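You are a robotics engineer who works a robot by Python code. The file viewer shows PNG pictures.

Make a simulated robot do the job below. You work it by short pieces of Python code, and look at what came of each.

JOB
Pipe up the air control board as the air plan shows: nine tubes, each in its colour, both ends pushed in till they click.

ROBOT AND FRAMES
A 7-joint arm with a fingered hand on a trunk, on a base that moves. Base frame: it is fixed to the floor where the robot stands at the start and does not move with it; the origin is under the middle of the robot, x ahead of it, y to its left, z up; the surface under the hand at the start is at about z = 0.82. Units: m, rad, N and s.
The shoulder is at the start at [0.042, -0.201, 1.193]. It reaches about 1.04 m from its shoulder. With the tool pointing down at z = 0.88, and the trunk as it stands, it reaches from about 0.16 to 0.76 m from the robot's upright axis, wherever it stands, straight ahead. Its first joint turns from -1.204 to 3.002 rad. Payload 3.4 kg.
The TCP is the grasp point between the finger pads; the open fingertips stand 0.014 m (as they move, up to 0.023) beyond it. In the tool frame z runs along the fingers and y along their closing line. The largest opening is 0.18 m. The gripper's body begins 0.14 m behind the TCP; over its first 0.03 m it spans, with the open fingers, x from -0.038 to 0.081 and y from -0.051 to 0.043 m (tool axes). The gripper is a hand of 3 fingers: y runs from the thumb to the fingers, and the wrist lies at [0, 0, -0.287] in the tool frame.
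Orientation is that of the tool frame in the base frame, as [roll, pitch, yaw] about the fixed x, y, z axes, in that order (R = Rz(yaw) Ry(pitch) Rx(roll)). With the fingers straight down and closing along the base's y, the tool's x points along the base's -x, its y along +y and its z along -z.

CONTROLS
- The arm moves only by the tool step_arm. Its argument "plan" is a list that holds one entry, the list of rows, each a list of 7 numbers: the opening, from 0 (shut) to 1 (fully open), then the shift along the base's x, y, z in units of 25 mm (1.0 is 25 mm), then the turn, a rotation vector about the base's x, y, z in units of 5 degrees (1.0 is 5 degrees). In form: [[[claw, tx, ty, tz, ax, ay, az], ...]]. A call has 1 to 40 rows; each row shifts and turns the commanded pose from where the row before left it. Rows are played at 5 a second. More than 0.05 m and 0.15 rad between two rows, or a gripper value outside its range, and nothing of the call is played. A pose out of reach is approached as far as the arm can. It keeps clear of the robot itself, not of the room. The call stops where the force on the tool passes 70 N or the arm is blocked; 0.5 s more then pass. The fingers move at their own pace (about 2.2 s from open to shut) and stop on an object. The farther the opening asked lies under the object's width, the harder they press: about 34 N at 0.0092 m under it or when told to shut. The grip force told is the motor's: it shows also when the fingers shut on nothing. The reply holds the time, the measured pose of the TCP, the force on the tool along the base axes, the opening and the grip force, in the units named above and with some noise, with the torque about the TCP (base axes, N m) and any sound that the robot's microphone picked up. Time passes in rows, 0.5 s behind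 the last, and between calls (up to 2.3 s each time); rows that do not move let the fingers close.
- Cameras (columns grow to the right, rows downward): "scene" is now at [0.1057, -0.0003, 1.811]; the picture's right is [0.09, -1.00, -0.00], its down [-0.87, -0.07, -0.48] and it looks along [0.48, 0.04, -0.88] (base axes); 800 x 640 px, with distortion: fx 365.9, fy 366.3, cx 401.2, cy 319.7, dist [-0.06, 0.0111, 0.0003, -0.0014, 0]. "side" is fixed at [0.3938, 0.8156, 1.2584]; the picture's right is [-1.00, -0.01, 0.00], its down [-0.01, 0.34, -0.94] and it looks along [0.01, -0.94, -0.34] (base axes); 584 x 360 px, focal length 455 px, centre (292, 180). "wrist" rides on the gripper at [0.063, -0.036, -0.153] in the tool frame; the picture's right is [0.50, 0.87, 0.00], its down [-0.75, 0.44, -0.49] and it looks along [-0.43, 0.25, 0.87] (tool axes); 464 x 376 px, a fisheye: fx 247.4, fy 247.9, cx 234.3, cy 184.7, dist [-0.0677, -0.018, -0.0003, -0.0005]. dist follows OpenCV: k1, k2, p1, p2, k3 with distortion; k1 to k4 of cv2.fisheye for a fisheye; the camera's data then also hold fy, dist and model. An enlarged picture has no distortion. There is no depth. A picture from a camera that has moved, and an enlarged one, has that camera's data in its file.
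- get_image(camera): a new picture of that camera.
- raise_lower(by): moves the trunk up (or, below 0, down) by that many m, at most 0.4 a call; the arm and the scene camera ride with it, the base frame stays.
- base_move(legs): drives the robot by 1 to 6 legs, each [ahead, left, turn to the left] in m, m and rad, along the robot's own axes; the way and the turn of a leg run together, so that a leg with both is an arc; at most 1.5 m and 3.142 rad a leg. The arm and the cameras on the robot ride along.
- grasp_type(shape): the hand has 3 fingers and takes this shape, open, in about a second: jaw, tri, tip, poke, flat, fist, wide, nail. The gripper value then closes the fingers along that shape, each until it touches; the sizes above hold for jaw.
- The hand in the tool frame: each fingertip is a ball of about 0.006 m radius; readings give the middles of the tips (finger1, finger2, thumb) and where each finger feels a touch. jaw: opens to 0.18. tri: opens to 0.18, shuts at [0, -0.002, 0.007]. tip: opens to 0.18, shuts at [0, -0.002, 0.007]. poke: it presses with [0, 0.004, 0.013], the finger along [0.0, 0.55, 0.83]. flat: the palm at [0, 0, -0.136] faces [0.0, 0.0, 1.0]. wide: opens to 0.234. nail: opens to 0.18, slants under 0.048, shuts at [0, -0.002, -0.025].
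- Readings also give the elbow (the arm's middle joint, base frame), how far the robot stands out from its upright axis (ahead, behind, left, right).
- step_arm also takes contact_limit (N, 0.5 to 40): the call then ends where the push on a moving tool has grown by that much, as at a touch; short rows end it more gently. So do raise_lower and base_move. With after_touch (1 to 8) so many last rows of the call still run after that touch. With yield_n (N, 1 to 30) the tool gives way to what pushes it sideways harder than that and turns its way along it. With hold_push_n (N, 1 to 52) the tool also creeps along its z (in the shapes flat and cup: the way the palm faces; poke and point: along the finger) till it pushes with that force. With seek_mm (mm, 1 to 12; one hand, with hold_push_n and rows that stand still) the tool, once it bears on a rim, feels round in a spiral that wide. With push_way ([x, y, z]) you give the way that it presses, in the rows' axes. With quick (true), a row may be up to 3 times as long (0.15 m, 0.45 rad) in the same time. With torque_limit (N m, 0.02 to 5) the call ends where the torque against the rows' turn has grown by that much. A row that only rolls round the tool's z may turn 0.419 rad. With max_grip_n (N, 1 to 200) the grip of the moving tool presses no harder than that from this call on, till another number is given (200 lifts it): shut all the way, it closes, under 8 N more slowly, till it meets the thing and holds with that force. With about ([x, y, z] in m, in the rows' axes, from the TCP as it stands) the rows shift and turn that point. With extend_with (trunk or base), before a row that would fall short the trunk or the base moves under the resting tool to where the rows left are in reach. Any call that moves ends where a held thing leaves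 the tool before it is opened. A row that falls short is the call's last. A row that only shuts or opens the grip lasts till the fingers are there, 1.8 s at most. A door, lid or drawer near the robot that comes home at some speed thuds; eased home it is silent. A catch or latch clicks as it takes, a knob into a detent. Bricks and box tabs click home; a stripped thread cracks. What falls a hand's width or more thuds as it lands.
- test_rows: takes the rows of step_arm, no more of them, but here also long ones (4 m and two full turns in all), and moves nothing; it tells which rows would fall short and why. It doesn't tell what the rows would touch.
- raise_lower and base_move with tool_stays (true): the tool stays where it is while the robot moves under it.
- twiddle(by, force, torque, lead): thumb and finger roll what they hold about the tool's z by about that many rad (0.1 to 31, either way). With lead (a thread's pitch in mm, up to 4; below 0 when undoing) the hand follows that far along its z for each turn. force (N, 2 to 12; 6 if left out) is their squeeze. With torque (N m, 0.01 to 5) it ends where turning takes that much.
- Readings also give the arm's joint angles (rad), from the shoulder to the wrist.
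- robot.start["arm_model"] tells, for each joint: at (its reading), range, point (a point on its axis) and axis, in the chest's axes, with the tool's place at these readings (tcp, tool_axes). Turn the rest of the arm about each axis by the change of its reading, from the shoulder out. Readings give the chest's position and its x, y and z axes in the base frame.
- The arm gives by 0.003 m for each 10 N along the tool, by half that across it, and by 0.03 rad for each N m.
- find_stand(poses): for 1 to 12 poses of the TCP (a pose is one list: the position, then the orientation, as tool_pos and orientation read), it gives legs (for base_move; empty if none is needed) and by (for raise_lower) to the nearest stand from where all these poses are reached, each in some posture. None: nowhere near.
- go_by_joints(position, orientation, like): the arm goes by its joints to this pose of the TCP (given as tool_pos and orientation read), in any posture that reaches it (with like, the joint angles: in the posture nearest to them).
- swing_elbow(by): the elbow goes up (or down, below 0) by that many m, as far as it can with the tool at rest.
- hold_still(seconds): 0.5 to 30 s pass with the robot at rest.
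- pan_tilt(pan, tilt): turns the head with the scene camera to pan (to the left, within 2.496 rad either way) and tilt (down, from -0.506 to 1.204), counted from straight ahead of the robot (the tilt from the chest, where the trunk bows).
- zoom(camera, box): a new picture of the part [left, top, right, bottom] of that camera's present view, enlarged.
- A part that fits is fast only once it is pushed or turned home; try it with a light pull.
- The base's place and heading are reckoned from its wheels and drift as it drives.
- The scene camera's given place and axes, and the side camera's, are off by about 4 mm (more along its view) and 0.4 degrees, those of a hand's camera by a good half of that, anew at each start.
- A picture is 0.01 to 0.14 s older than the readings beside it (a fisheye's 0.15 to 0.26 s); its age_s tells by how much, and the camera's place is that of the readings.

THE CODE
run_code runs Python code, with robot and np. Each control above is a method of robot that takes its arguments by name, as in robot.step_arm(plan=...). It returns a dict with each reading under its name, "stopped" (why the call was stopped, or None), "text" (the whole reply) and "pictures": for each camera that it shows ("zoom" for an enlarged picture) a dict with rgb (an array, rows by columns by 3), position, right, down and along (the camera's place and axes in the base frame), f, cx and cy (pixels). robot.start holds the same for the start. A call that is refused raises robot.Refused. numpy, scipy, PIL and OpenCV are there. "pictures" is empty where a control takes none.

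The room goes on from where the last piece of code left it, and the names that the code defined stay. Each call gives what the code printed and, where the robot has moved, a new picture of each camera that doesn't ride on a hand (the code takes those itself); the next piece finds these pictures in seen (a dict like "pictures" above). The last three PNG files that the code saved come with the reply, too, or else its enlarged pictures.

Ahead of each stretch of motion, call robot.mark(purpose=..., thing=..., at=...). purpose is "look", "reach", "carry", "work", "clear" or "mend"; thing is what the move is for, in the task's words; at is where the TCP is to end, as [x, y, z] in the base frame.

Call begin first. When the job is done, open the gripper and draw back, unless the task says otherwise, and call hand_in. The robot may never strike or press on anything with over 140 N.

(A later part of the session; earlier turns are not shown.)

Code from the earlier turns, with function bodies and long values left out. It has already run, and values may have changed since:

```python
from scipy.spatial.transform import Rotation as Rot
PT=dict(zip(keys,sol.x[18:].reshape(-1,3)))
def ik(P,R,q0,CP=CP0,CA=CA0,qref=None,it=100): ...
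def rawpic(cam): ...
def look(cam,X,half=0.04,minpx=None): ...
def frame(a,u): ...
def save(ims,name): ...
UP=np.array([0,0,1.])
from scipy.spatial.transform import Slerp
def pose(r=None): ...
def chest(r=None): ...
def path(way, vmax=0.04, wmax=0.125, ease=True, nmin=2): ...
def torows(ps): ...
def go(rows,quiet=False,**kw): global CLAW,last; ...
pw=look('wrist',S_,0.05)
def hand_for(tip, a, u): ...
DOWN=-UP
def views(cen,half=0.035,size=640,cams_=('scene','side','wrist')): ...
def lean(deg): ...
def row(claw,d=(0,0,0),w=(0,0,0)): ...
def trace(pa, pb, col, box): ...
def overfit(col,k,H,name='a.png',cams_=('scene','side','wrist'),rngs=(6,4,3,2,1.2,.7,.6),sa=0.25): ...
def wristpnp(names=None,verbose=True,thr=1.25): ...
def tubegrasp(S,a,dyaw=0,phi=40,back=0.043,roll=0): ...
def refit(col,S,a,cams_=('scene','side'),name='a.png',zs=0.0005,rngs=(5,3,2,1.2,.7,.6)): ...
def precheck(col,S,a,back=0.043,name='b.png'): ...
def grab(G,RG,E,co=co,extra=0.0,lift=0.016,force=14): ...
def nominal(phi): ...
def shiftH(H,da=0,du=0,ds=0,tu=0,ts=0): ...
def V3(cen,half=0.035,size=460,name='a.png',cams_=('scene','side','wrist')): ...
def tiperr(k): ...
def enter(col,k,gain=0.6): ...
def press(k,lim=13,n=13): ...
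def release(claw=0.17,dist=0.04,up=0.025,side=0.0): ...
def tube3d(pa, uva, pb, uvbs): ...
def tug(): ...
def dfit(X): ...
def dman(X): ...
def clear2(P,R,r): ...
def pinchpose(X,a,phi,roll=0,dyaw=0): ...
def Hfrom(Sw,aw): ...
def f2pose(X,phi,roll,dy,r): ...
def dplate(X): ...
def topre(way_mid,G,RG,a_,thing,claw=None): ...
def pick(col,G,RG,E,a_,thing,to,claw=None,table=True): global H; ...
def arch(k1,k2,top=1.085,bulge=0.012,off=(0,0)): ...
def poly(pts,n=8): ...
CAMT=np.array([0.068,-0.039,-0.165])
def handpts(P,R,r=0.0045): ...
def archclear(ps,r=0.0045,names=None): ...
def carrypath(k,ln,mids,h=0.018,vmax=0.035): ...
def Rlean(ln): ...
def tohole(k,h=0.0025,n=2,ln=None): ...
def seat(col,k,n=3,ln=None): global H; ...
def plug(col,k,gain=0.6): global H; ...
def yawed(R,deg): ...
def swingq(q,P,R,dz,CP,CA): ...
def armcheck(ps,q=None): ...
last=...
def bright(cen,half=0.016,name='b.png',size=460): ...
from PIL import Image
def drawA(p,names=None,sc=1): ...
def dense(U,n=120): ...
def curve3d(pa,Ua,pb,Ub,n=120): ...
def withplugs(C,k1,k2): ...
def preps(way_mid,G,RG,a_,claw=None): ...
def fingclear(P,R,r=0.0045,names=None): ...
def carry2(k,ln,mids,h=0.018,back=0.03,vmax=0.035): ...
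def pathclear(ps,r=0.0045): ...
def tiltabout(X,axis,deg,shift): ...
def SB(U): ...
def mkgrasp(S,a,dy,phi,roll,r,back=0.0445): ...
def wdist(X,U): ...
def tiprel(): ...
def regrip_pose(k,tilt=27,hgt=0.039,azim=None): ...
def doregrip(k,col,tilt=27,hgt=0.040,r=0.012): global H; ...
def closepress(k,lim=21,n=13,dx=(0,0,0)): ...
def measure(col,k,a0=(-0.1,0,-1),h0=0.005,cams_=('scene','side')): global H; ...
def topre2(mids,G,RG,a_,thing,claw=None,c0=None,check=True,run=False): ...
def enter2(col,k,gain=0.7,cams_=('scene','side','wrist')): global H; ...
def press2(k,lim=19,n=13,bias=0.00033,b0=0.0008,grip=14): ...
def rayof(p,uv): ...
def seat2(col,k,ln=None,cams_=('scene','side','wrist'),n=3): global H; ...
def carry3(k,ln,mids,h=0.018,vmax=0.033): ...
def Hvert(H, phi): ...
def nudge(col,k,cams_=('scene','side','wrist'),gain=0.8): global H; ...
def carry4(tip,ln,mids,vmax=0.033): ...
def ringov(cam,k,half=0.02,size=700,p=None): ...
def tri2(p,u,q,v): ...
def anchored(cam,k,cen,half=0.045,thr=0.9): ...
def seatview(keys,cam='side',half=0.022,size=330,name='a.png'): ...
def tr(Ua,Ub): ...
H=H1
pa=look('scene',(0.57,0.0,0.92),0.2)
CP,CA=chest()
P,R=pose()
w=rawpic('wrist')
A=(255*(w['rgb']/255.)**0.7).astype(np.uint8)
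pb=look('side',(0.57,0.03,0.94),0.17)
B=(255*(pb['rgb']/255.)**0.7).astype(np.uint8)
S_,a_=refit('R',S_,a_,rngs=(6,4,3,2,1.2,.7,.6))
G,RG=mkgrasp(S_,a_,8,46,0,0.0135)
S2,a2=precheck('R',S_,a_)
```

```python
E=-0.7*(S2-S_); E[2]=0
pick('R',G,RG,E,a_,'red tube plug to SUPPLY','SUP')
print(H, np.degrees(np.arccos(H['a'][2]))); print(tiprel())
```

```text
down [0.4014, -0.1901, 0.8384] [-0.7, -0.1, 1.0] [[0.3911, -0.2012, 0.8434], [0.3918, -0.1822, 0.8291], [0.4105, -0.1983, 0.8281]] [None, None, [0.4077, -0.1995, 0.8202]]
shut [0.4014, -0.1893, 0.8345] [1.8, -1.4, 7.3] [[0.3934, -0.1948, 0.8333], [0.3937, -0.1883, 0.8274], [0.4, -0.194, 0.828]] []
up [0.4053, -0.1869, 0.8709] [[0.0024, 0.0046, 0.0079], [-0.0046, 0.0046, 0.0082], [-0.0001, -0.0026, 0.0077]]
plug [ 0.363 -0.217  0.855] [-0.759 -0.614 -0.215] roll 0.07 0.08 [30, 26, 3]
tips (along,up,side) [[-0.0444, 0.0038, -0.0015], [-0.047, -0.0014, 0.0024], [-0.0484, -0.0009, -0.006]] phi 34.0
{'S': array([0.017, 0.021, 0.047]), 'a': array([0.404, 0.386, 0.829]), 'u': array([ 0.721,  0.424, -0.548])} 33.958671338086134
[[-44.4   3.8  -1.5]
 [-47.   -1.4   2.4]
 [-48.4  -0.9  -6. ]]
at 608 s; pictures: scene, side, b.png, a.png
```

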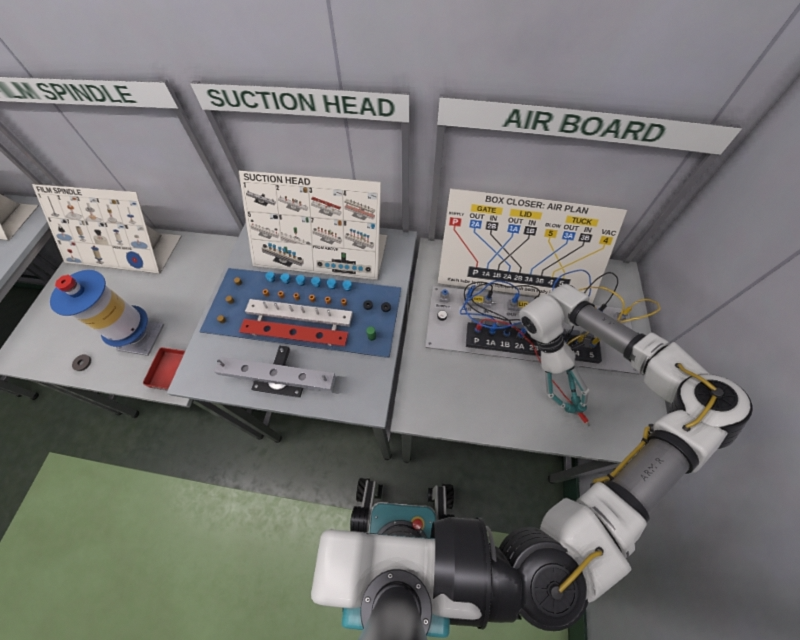

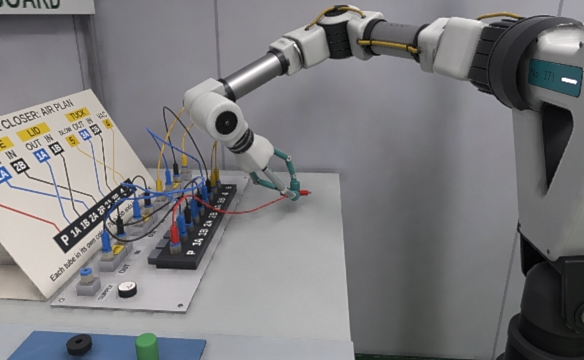

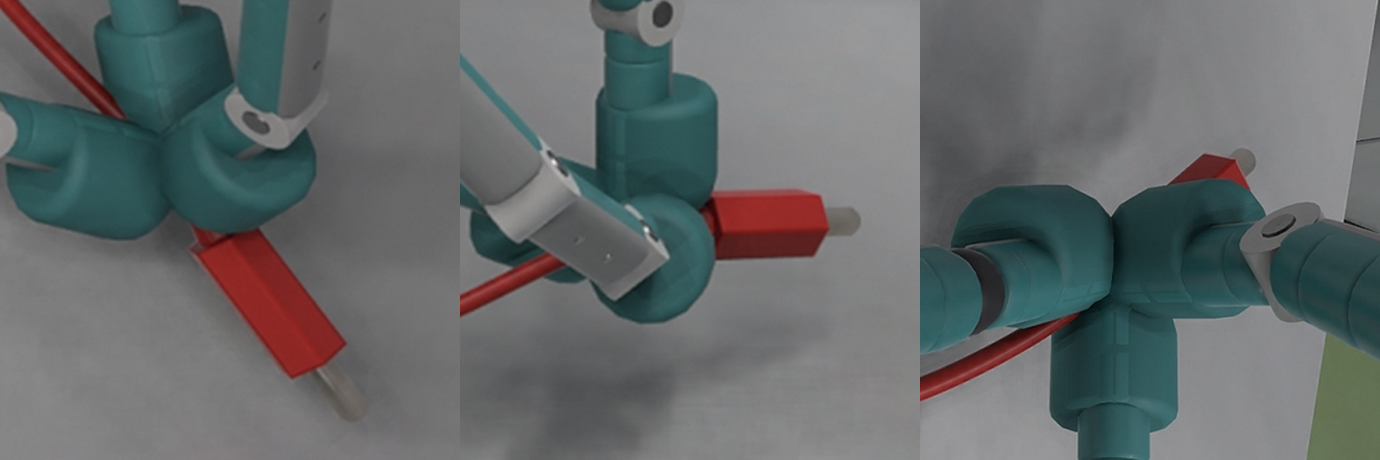

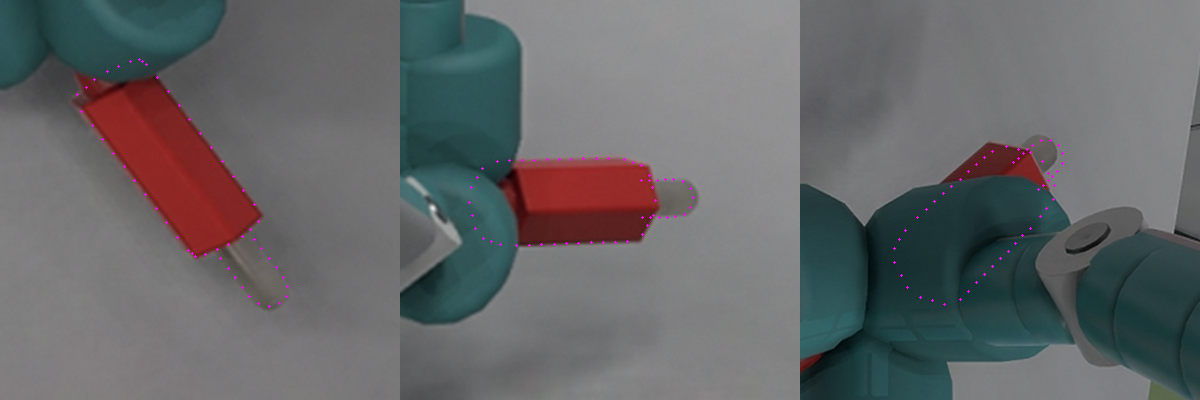

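```python
H0=dict(H); H=Hvert(H0,39)
MID=[((0.41,-0.06,0.98),0.33),((0.48,0.11,1.06),0.68),((0.62,0.195,1.06),0.92),((0.722,0.172,0.995),1.0)]
for ln in (5,15,22,30):
    ps=carry3('SUP',ln,MID,h=0.016)
    print('lean',ln,'end',ps[-1][0].round(3)); pathclear(ps); archclear(ps); armcheck(ps)
    print(robot.test_rows(plan=[torows(ps)])['text'][:300])
    Ph,Rh=hand_for(PT['SUP']-UP*0.013,DOWN,lean(ln)); print(fingclear(Ph,Rh,0.0045), 'cam',(Ph+Rh@CAMT).round(3))
H=H0
```

```text
lean 5 end [0.728 0.163 0.95 ]
25 {}
{} q [ 1.91  0.42 -1.91  1.51 -2.    1.26  2.35] q6max 1.92 elbow [ 0.395 -0.083  1.279]
every row is in reach
fingertips at the last pose, as now bent (base frame): [[0.728, 0.164, 0.941], [0.734, 0.168, 0.945], [0.733, 0.159, 0.946]]
{'e': [57, 110, 61, 44, 21], 'g': [59, 68, 35, 49, 24]} cam [0.589 0.13  1.034]
lean 15 end [0.728 0.164 0.95 ]
25 {}
{} q [ 1.92  0.32 -1.94  1.42 -1.96  1.35  2.49] q6max 1.92 elbow [ 0.404 -0.049  1.285]
every row is in reach
fingertips at the last pose, as now bent (base frame): [[0.728, 0.165, 0.941], [0.735, 0.168, 0.945], [0.731, 0.159, 0.946]]
{'e': [75, 124, 61, 59, 27]} cam [0.585 0.155 1.034]
lean 22 end [0.728 0.165 0.95 ]
25 {}
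{} q [ 1.92  0.26 -1.96  1.34 -1.92  1.4   2.57] q6max 1.92 elbow [ 0.409 -0.025  1.286]
every row is in reach
fingertips at the last pose, as now bent (base frame): [[0.728, 0.166, 0.941], [0.735, 0.167, 0.945], [0.731, 0.159, 0.946]]
{} cam [0.585 0.174 1.034]
lean 30 end [0.728 0.166 0.95 ]
25 {}
{} q [ 1.91  0.19 -1.99  1.23 -1.87  1.46  2.65] q6max 1.93 elbow [0.414 0.002 1.285]
every row is in reach
fingertips at the last pose, as now bent (base frame): [[0.728, 0.166, 0.941], [0.735, 0.167, 0.945], [0.73, 0.159, 0.946]]
{} cam [0.587 0.194 1.034]
at 608 s; pictures: scene, side
```

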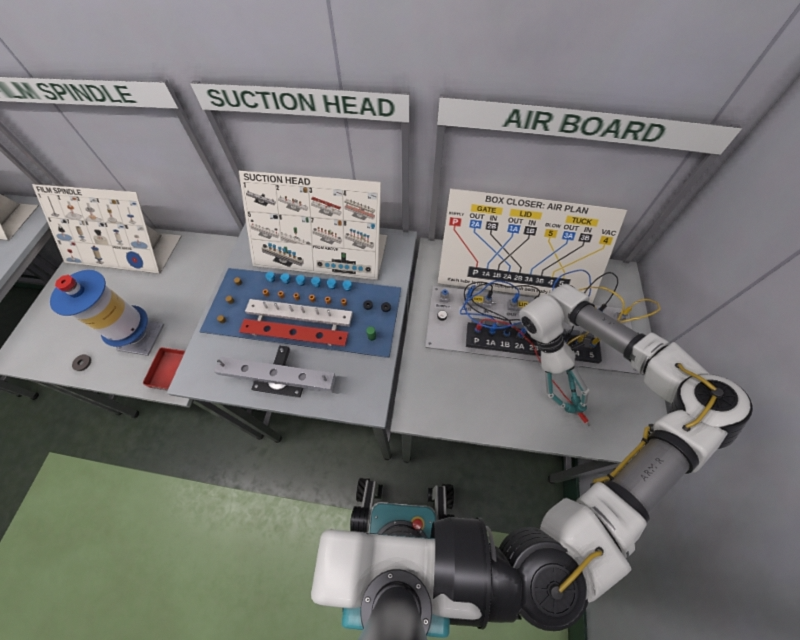

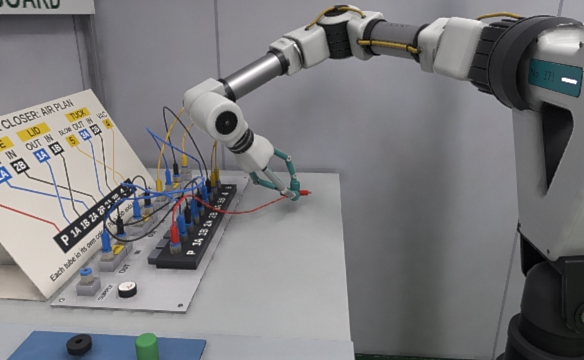

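```python
H=Hvert(H0,39)
ps=carry3('SUP',25,MID,h=0.016)
robot.mark(purpose='carry',thing='red tube plug to SUPPLY',at=list(map(float,ps[-1][0])))
r=go(torows(ps)+[row(0)]*2)
H=overfit('R','SUP',H,rngs=(12,8,5,3,2,1.2,0.7,0.6))
print(tiprel(), np.degrees(np.arccos(H['a'][2])))
v=views(PT['SUP']+UP*0.07+np.array([-0.04,-0.03,0]),0.13,560); save([(255*(p['rgb']/255.)**0.6).astype(np.uint8) for p in v],'b.png')
```

```text
time_s: 613.3 | tool_pos: [0.7288, 0.1645, 0.9498] | orientation: [-2.647, 0.483, -2.939] | ft_force: [0.1, -0.8, -0.7] | mean force: [-0.02, -0.02, -0.45] | ft_torque: [0.03, 0.0, 0.01] | gripper_width: 0.0 | finger_force: 6.7 | fingertips: [[0.0026, 0.0038, 0.0078], [-0.0043, 0.005, 0.0077], [-0.0001, -0.0038, 0.0081]] | joint angles: [1.946, 0.236, -2.0, 1.328, -1.878, 1.414, 2.618] | elbow: [0.4119, -0.0132, 1.2938] | joints allow a turn about the tool's z of: [0.349, -5.585]
scene hole shift mm [ 0.1 -0. ] score 1.49
side hole shift mm [0.  0.2] score 1.25
wrist hole shift mm [-1.2 -0.4] score 1.93
tip-hole mm [-1.   0.4 17.8] axis [ 0.002 -0.01  -1.   ] fit 0.07 [4, 28, 11] [-0.002  0.003  0.    -0.008 -0.008  0.74 ]
[[-42.4   1.4  -2.5]
 [-45.1  -2.7   2.4]
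 [-46.5  -3.6  -7.2]] 38.342303570395664
Traceback (most recent call last):
  File "code42", line 5, in views
    return [crop(look(c,cen,half+0.006),np.array(cen),half,size) for c in cams_]
                 ~~~~^^^^^^^^^^^^^^^^^^
  File "code17", line 21, in look
    return CAM(cam,[u-h,v-h*asp,u+h,v+h*asp])
  File "code48", line 38, in CAM
    if p is None: p=Z(cam,box)
                    ~^^^^^^^^^
  File "code3", line 5, in Z
    p=robot.zoom(camera=cam,box=[float(b) for b in box])['pictures']['zoom']
      ~~~~~~~~~~^^^^^^^^^^^^^^^^^^^^^^^^^^^^^^^^^^^^^^^^
Refused: -45.37898197374943 is not a number from 0 to 376
at 614 s; pictures: scene, side, a.png
```

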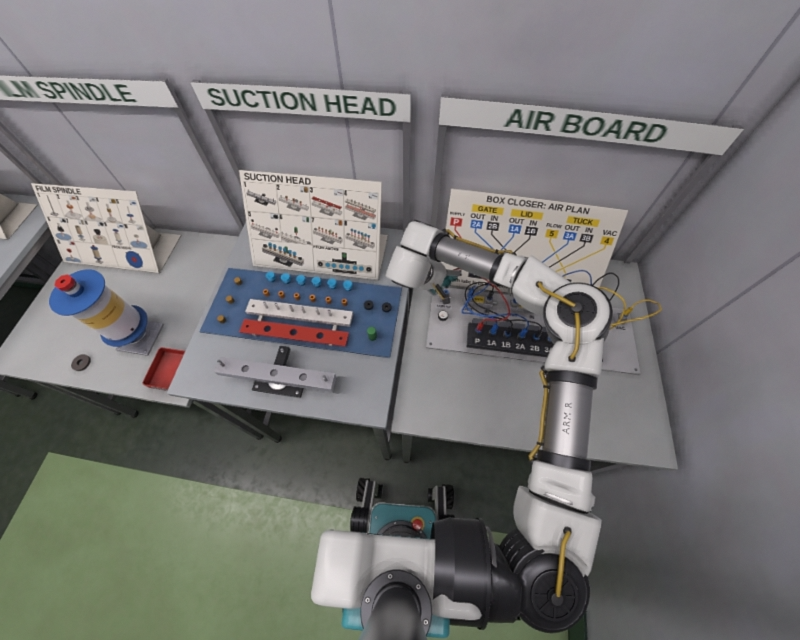

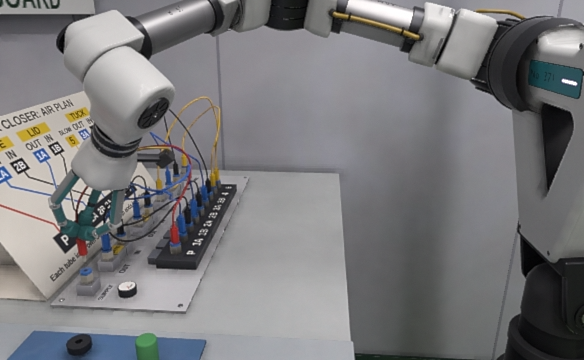

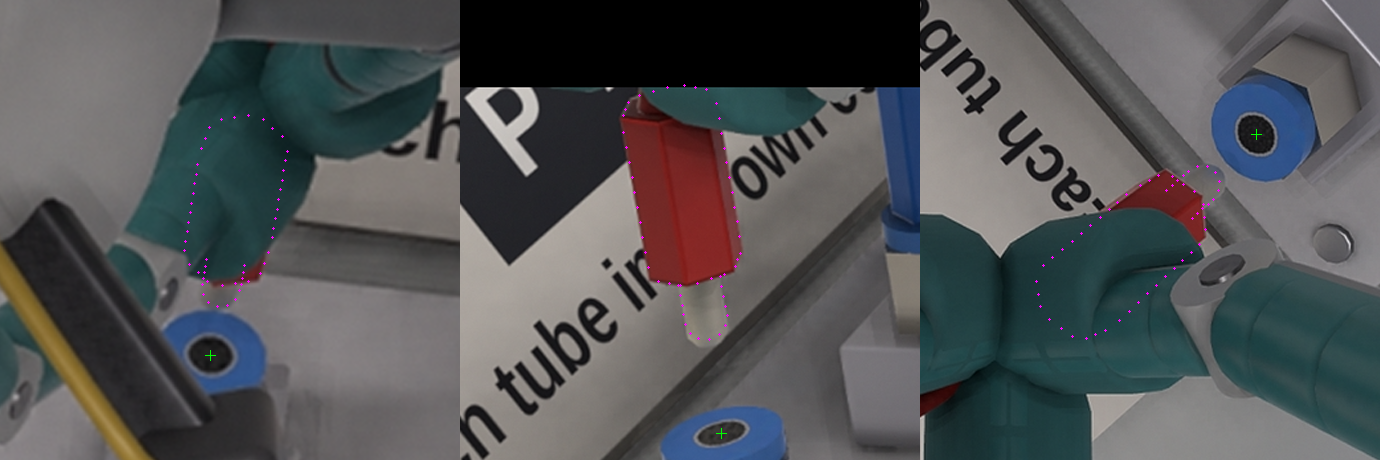

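```python
ok=seat2('R','SUP',ln=25,cams_=('side','wrist')); print(ok)
```

```text
[0.7278, 0.1641, 0.9369] None
side hole shift mm [0.  0.1] score 1.37
wrist hole shift mm [ 0.4 -0.4] score 1.26
tip-hole mm [ 0.6 -2.   3.8] axis [ 0.035 -0.057 -0.998] fit 0.07 [29, 9] [ 0.001 -0.001  0.001 -0.052 -0.025  0.655]
[[-43.6   1.6  -3.4]
 [-46.3  -2.6   1.4]
 [-47.3  -3.6  -8.2]]
check
False
at 615 s; pictures: scene, side, a.png, b.png
```

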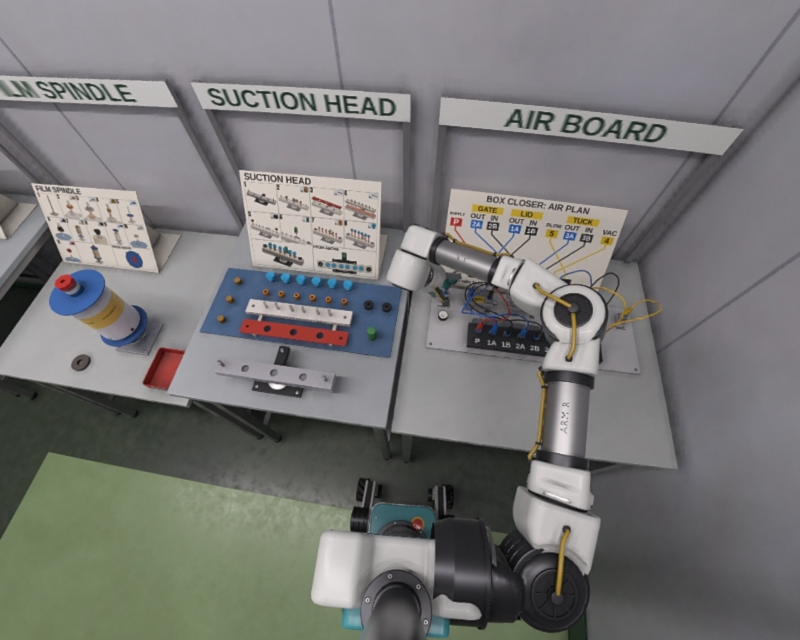

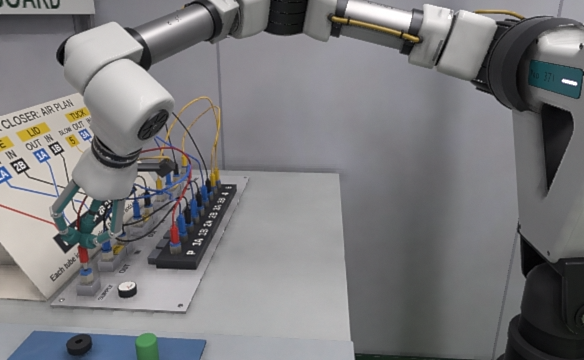

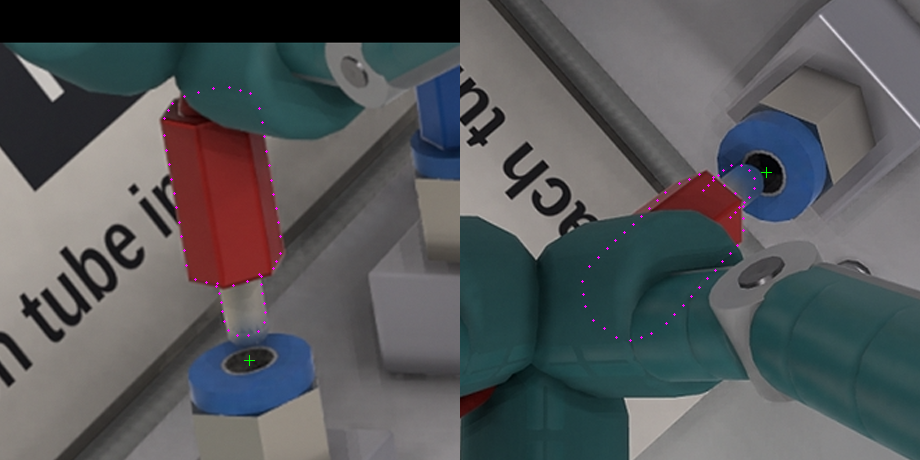

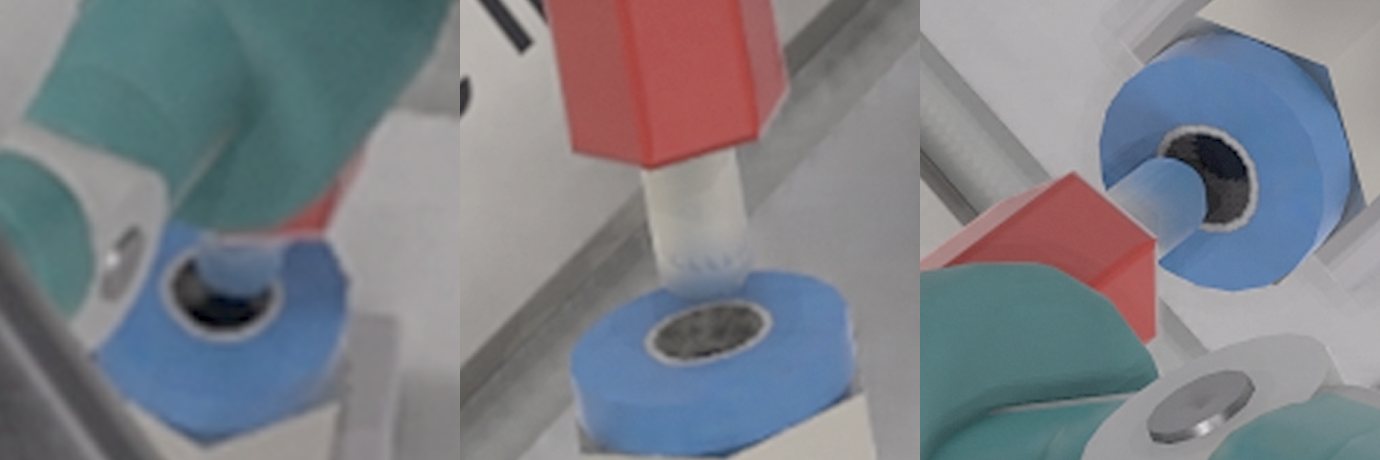

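```python
e=tiperr('SUP'); z0=pose()[0][2]; enter2('R','SUP',0.55,('side','wrist')); print((z0-pose()[0][2]-e[2])*1000); bright(PT['SUP']+UP*0.018,half=0.03)
```

```text
time_s: 617.7 | tool_pos: [0.7265, 0.1666, 0.9261] | orientation: [-2.647, 0.482, -2.949] | ft_force: [0.3, 0.0, -0.6] | ft_torque: [0.0, -0.01, 0.02] | gripper_width: 0.0 | finger_force: 12.8 | fingertips: [[0.0029, 0.0044, 0.0069], [-0.0043, 0.005, 0.0077], [-0.0001, -0.0038, 0.0081]] | joint angles: [1.909, 0.227, -2.009, 1.318, -1.901, 1.4, 2.644] | elbow: [0.4127, -0.005, 1.2822] | joints allow a turn about the tool's z of: [0.349, -5.585] | stopped in row 10: the force on the tool changed by as much as was asked; the commanded pose now lies on the row's line, as far along as the tool got
depth 6.997417775516102
side hole shift mm [0.  0.4] score 1.03
wrist hole shift mm [ 1.6 -0.8] score 0.68
tip-hole mm [-0.3  0.4 -5. ] axis [ 0.047 -0.042 -0.998] fit 0.05 [29, 8] [-0.002 -0.    -0.001 -0.004  0.019  0.664]
[[-42.1   3.   -2.1]
 [-44.3  -2.3   2.4]
 [-45.5  -3.2  -7.2]]
6.997417775516102
at 618 s; pictures: scene, side, c.png, b.png
```

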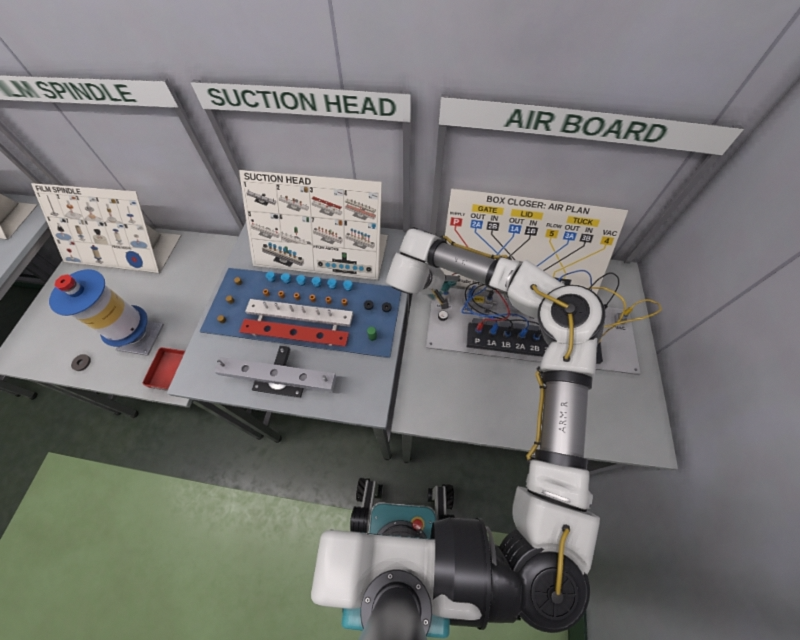

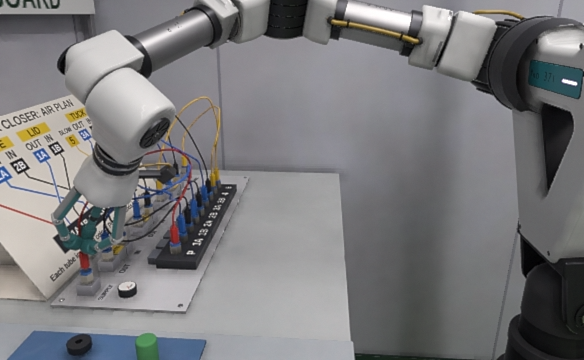

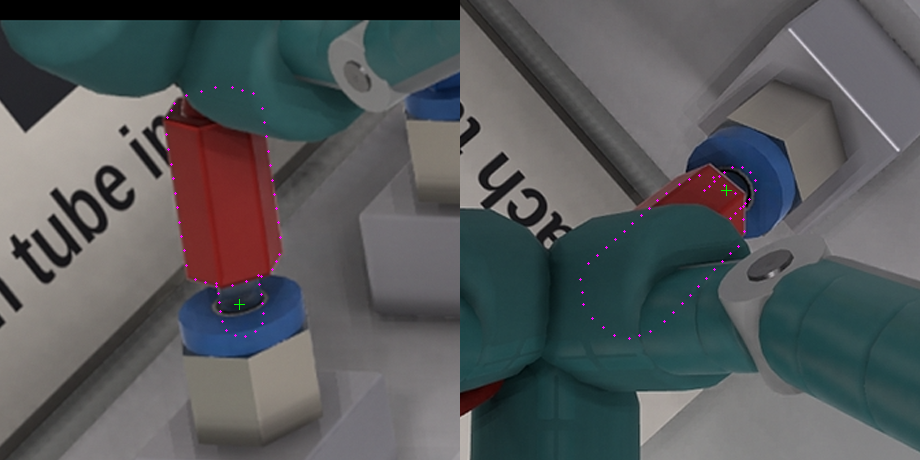

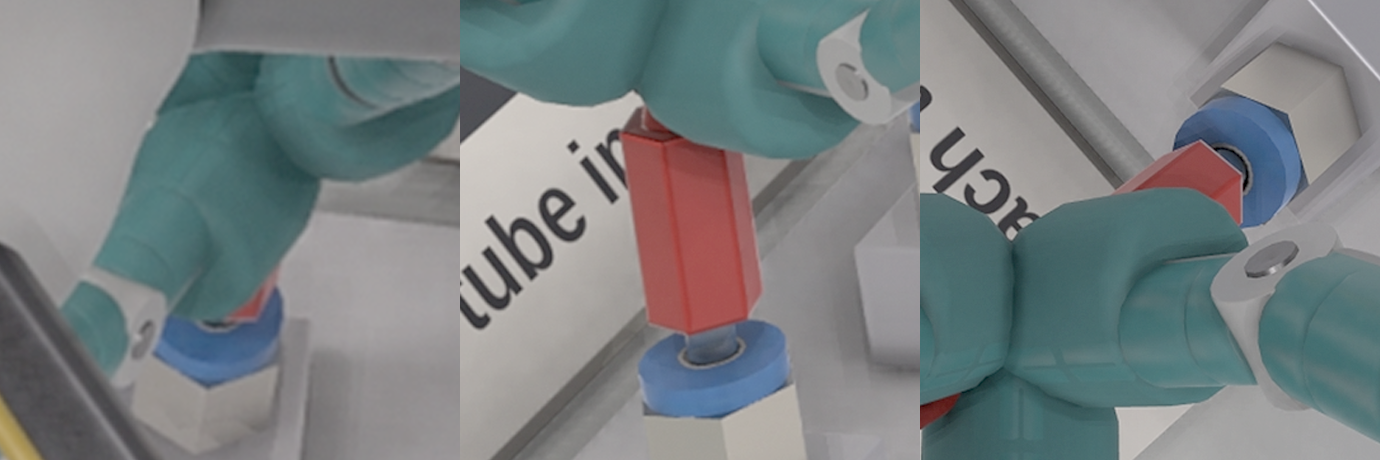

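```python
ok=press2('SUP',lim=21,n=14,bias=0.00028,b0=0.0004); print(ok)
```

```text
time_s: 620.8 | tool_pos: [0.7265, 0.1689, 0.9121] | orientation: [-2.642, 0.497, -2.947] | ft_force: [0.2, -0.8, 20.7] | ft_torque: [-0.11, -0.16, 0.01] | gripper_width: 0.0 | finger_force: 13.8 | fingertips: [[-0.0014, 0.0036, 0.0068], [-0.006, 0.001, 0.0086], [0.0001, -0.0051, 0.0081]] | joint angles: [1.88, 0.213, -2.018, 1.312, -1.934, 1.384, 2.676] | elbow: [0.4161, -0.0034, 1.2705] | joints allow a turn about the tool's z of: [0.349, -5.585] | heard: snap
snap True
tug [0.725, 0.1689, 0.9158] [1.1, 1.2, 1.3] None 
True
at 622 s; pictures: scene, side, b.png
```

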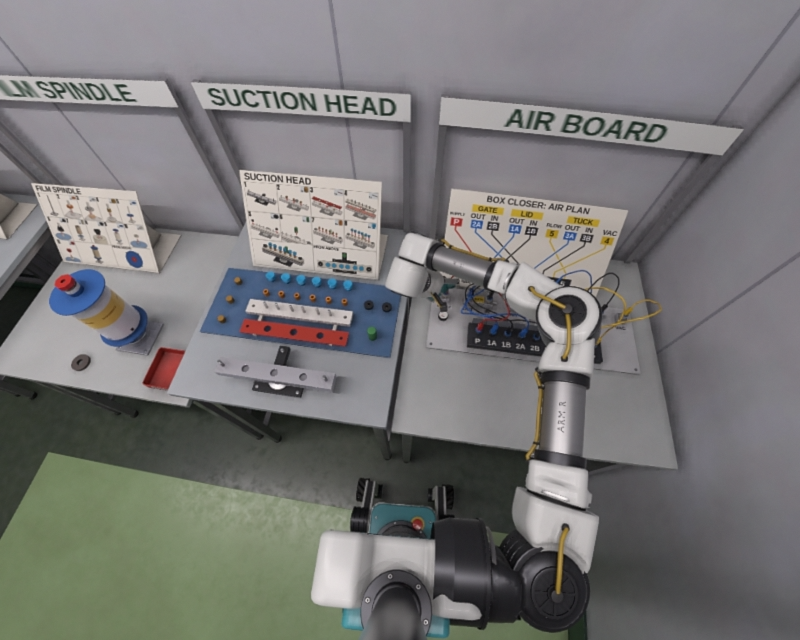

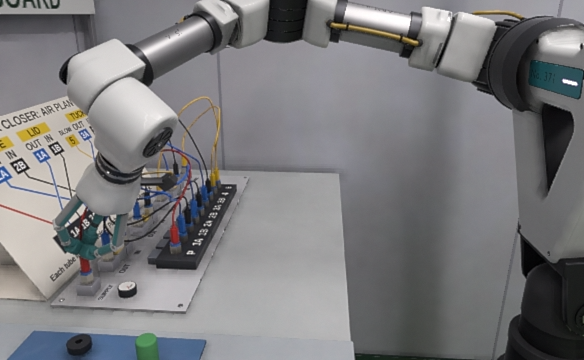

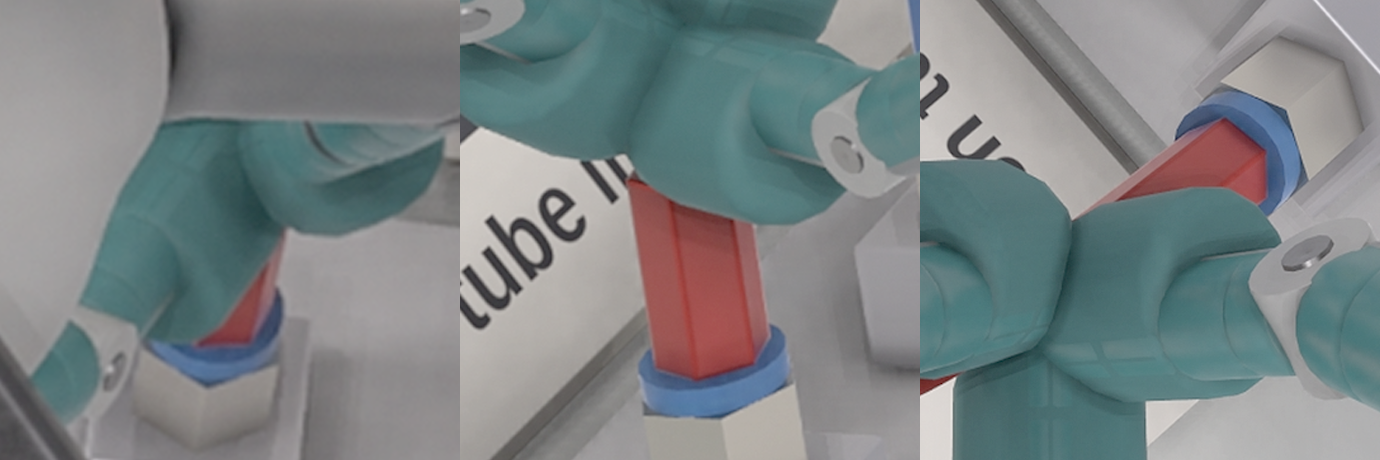

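```python
def wide(cen=(0.66,0.07,0.95),hs=0.2,hb=0.19):
    global pa,pb,pw
    pw=rawpic('wrist'); A=(255*(pw['rgb']/255.)**0.7).astype(np.uint8)
    Image.fromarray(A).resize((A.shape[1]*2,A.shape[0]*2),Image.LANCZOS).save('a.png')
    pa=look('scene',cen,hs); pb=look('side',cen,hb)
    A=(255*(pa['rgb']/255.)**0.7).astype(np.uint8); B=(255*(pb['rgb']/255.)**0.7).astype(np.uint8)
    Image.fromarray(A).resize((1200,960),Image.LANCZOS).save('b.png')
    Image.fromarray(B).resize((1168,720),Image.LANCZOS).save('c.png')
wide((0.66,0.08,0.98))
```

```text
at 622 s; pictures: a.png, b.png, c.png
```

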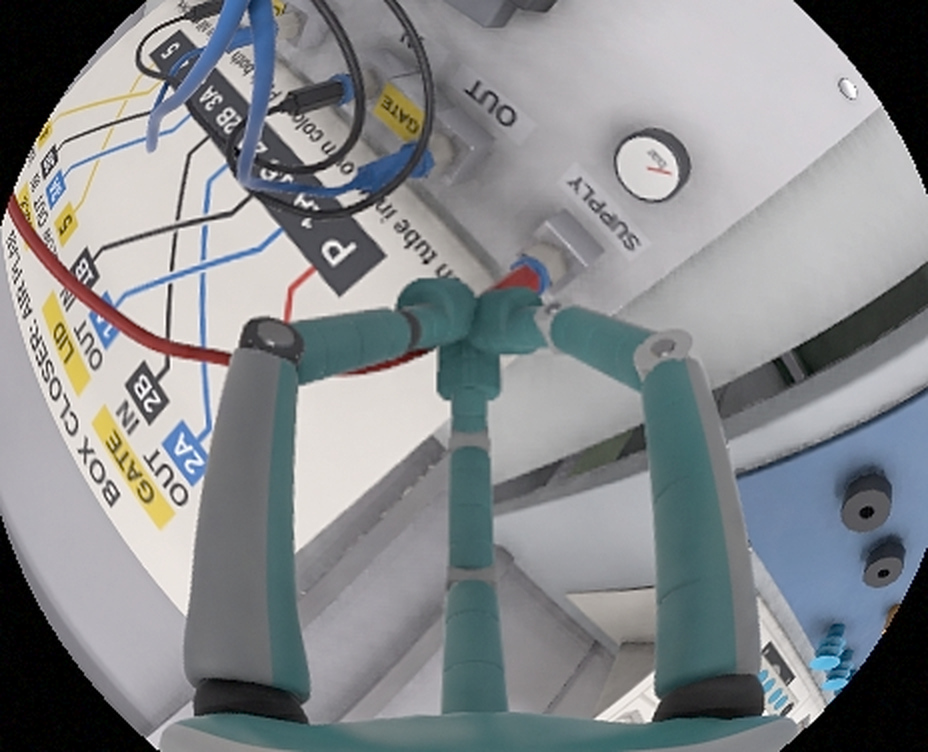

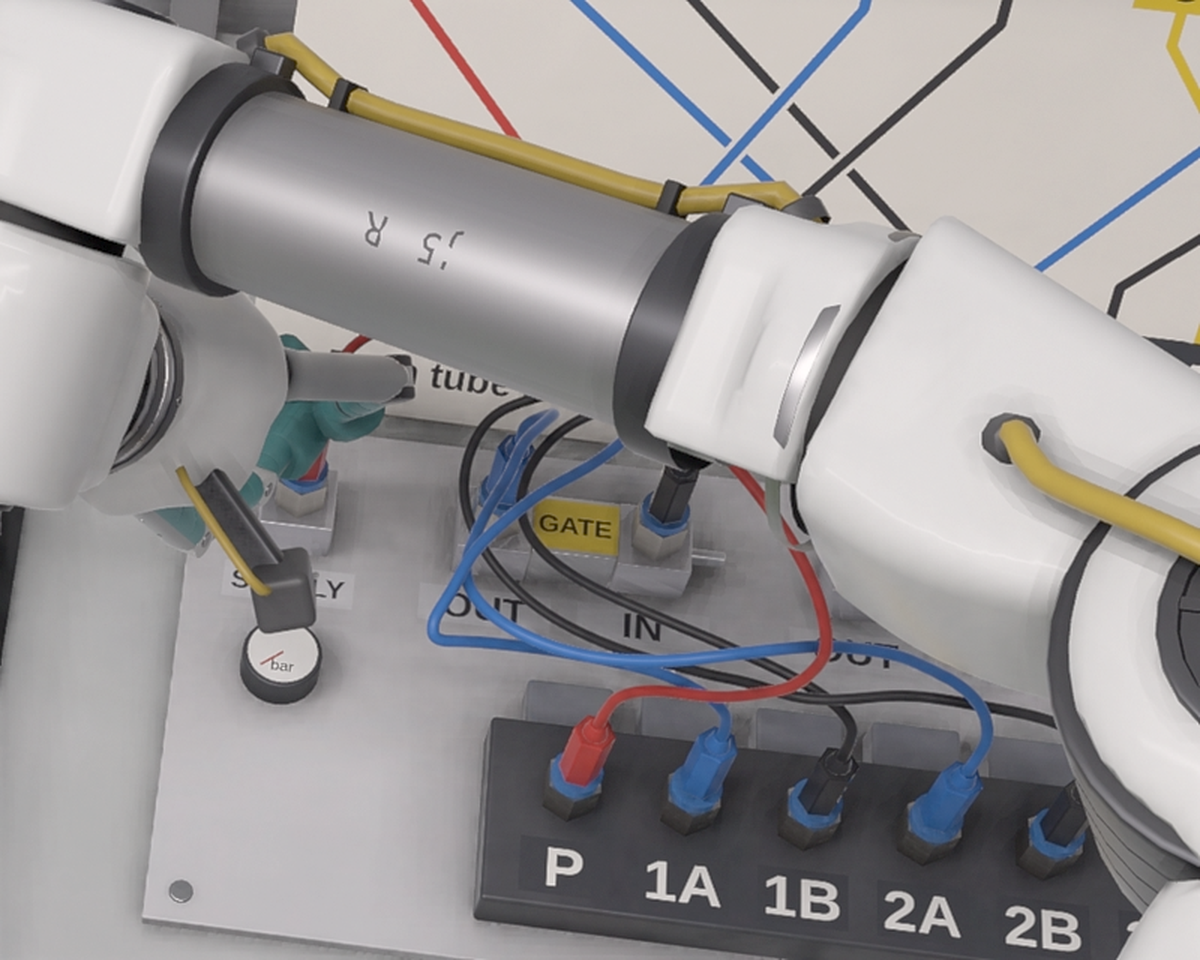

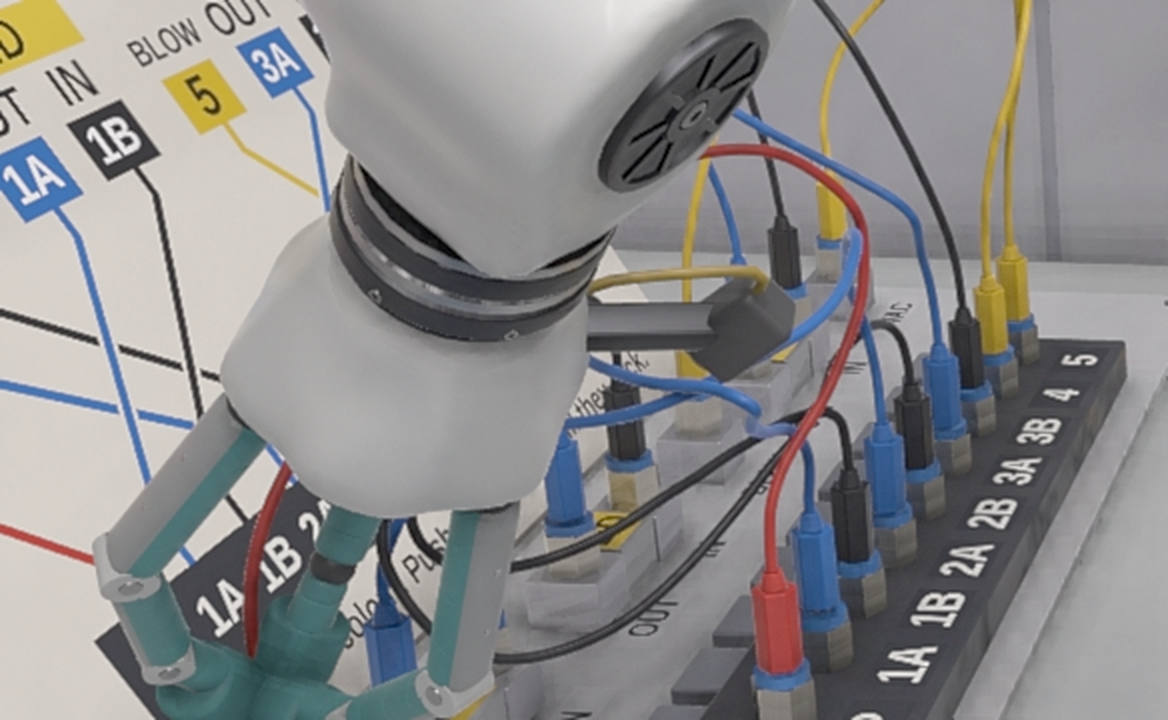

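```python
def toolR(tilt,ln):
    h=nominal(tilt); A=np.array(frame(DOWN,lean(ln))).T; B=np.array(frame(h['a'],h['u'])).T; return A@B.T
R1=toolR(26,-5); print(R1[:,2])
C1=PT['1A']+UP*0.046; P1=C1-R1@np.array([0,0,0.007])
ST=P1+lean(-5)*0.075+UP*0.004
P,R=pose(); Rm=Slerp([0,1],Rot.from_matrix([R,R1]))
ub=lean(28); cl=0.11
way=[(P+UP*0.002+ub*0.003,R,cl),(P+ub*0.04+UP*0.025,R,cl),(np.array([0.61,0.22,1.0]),Rm(0.15).as_matrix(),cl),(np.array([0.50,0.15,0.99]),Rm(0.55).as_matrix(),cl),(np.array([0.49,0.05,0.945]),Rm(0.95).as_matrix(),cl),(ST,R1,cl)]
ps=path(way,vmax=0.038,wmax=0.13); archclear(ps,r=0.016); armcheck(ps)
for i,p in enumerate(ps): print(i,p[0].round(3),fingclear(p[0],p[1],0.016))
```

```text
[ 0.438  0.009 -0.899]
15 {('f', 'fing'): (0.036, 0), ('g', 'fing'): (0.015, 14)}
{} q [ 2.06  1.1  -2.03  2.12 -1.85  1.15  2.1 ] q6max 1.55 elbow [ 0.231 -0.28   1.263]
0 [0.722 0.17  0.918] {}
1 [0.711 0.178 0.926] {}
2 [0.689 0.191 0.942] {}
3 [0.662 0.205 0.967] {}
4 [0.634 0.216 0.991] {}
5 [0.605 0.22  1.   ] {}
6 [0.57  0.21  0.999] {}
7 [0.533 0.188 0.996] {}
8 [0.506 0.163 0.992] {}
9 [0.497 0.136 0.986] {}
10 [0.493 0.101 0.972] {}
11 [0.49  0.066 0.954] {}
12 [0.495 0.041 0.939] {}
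13 [0.518 0.028 0.929] {'g': [73, 27, 39, 90, 153]}
14 [0.532 0.023 0.924] {'g': [70, 15, 30, 78, 142]}
at 622 s; pictures: none, as the robot has not moved
```

```python
r=go([row(0,UP*0.003)]*2,quiet=True,contact_limit=4); print('tug',r['tool_pos'],r['ft_force'],r['stopped'],'pop' in r['text'])
P,R=pose()
robot.mark(purpose='clear',thing='red tube in SUPPLY',at=[0.61,0.22,1.0])
way=[(P+ub*0.003,R,cl),(P+ub*0.04+UP*0.025,R,cl),(np.array([0.61,0.22,1.0]),Rm(0.15).as_matrix(),cl),(np.array([0.50,0.15,0.99]),Rm(0.55).as_matrix(),cl),(np.array([0.49,0.05,0.945]),Rm(0.95).as_matrix(),cl),(ST,R1,cl)]
ps=path(way,vmax=0.038,wmax=0.13); rows=torows(ps)
r=go([row(cl),row(cl,ub*0.003)]+rows[:5],quiet=True); print(r['tool_pos'],r['ft_force'],r['stopped'],'pop' in r['text'])
robot.mark(purpose='mend',thing='blue plug standing proud in port 1A',at=list(map(float,P1)))
r=go(rows[5:]+[row(cl)]*2)
wide((0.66,0.04,0.96),0.2,0.19)
```

```text
tug [0.7245, 0.1673, 0.9183] [-0.6, -1.0, -2.5] stopped in row 2: the force on the tool changed by as much as was asked; the commanded pose now lies on the row's line, as far along as the tool got False
[0.6065, 0.2206, 1.0027] [0.7, 0.3, 0.4] None False
time_s: 628.5 | tool_pos: [0.5303, 0.0208, 0.9274] | orientation: [-2.907, 0.389, -2.549] | ft_force: [0.1, -0.1, -0.1] | mean force: [0.48, -0.55, 0.01] | ft_torque: [0.01, 0.0, 0.06] | gripper_width: 0.0194 | finger_force: 0.1 | fingertips: [[0.014, 0.0078, 0.0068], [-0.0138, 0.0087, 0.0076], [0.0001, -0.0163, 0.0064]] | joint angles: [2.051, 1.105, -2.0, 2.124, -1.847, 1.18, 2.103] | elbow: [0.2285, -0.28, 1.2603] | joints allow a turn about the tool's z of: [0.873, -5.061]
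at 628 s; pictures: scene, side, a.png, b.png, c.png
```

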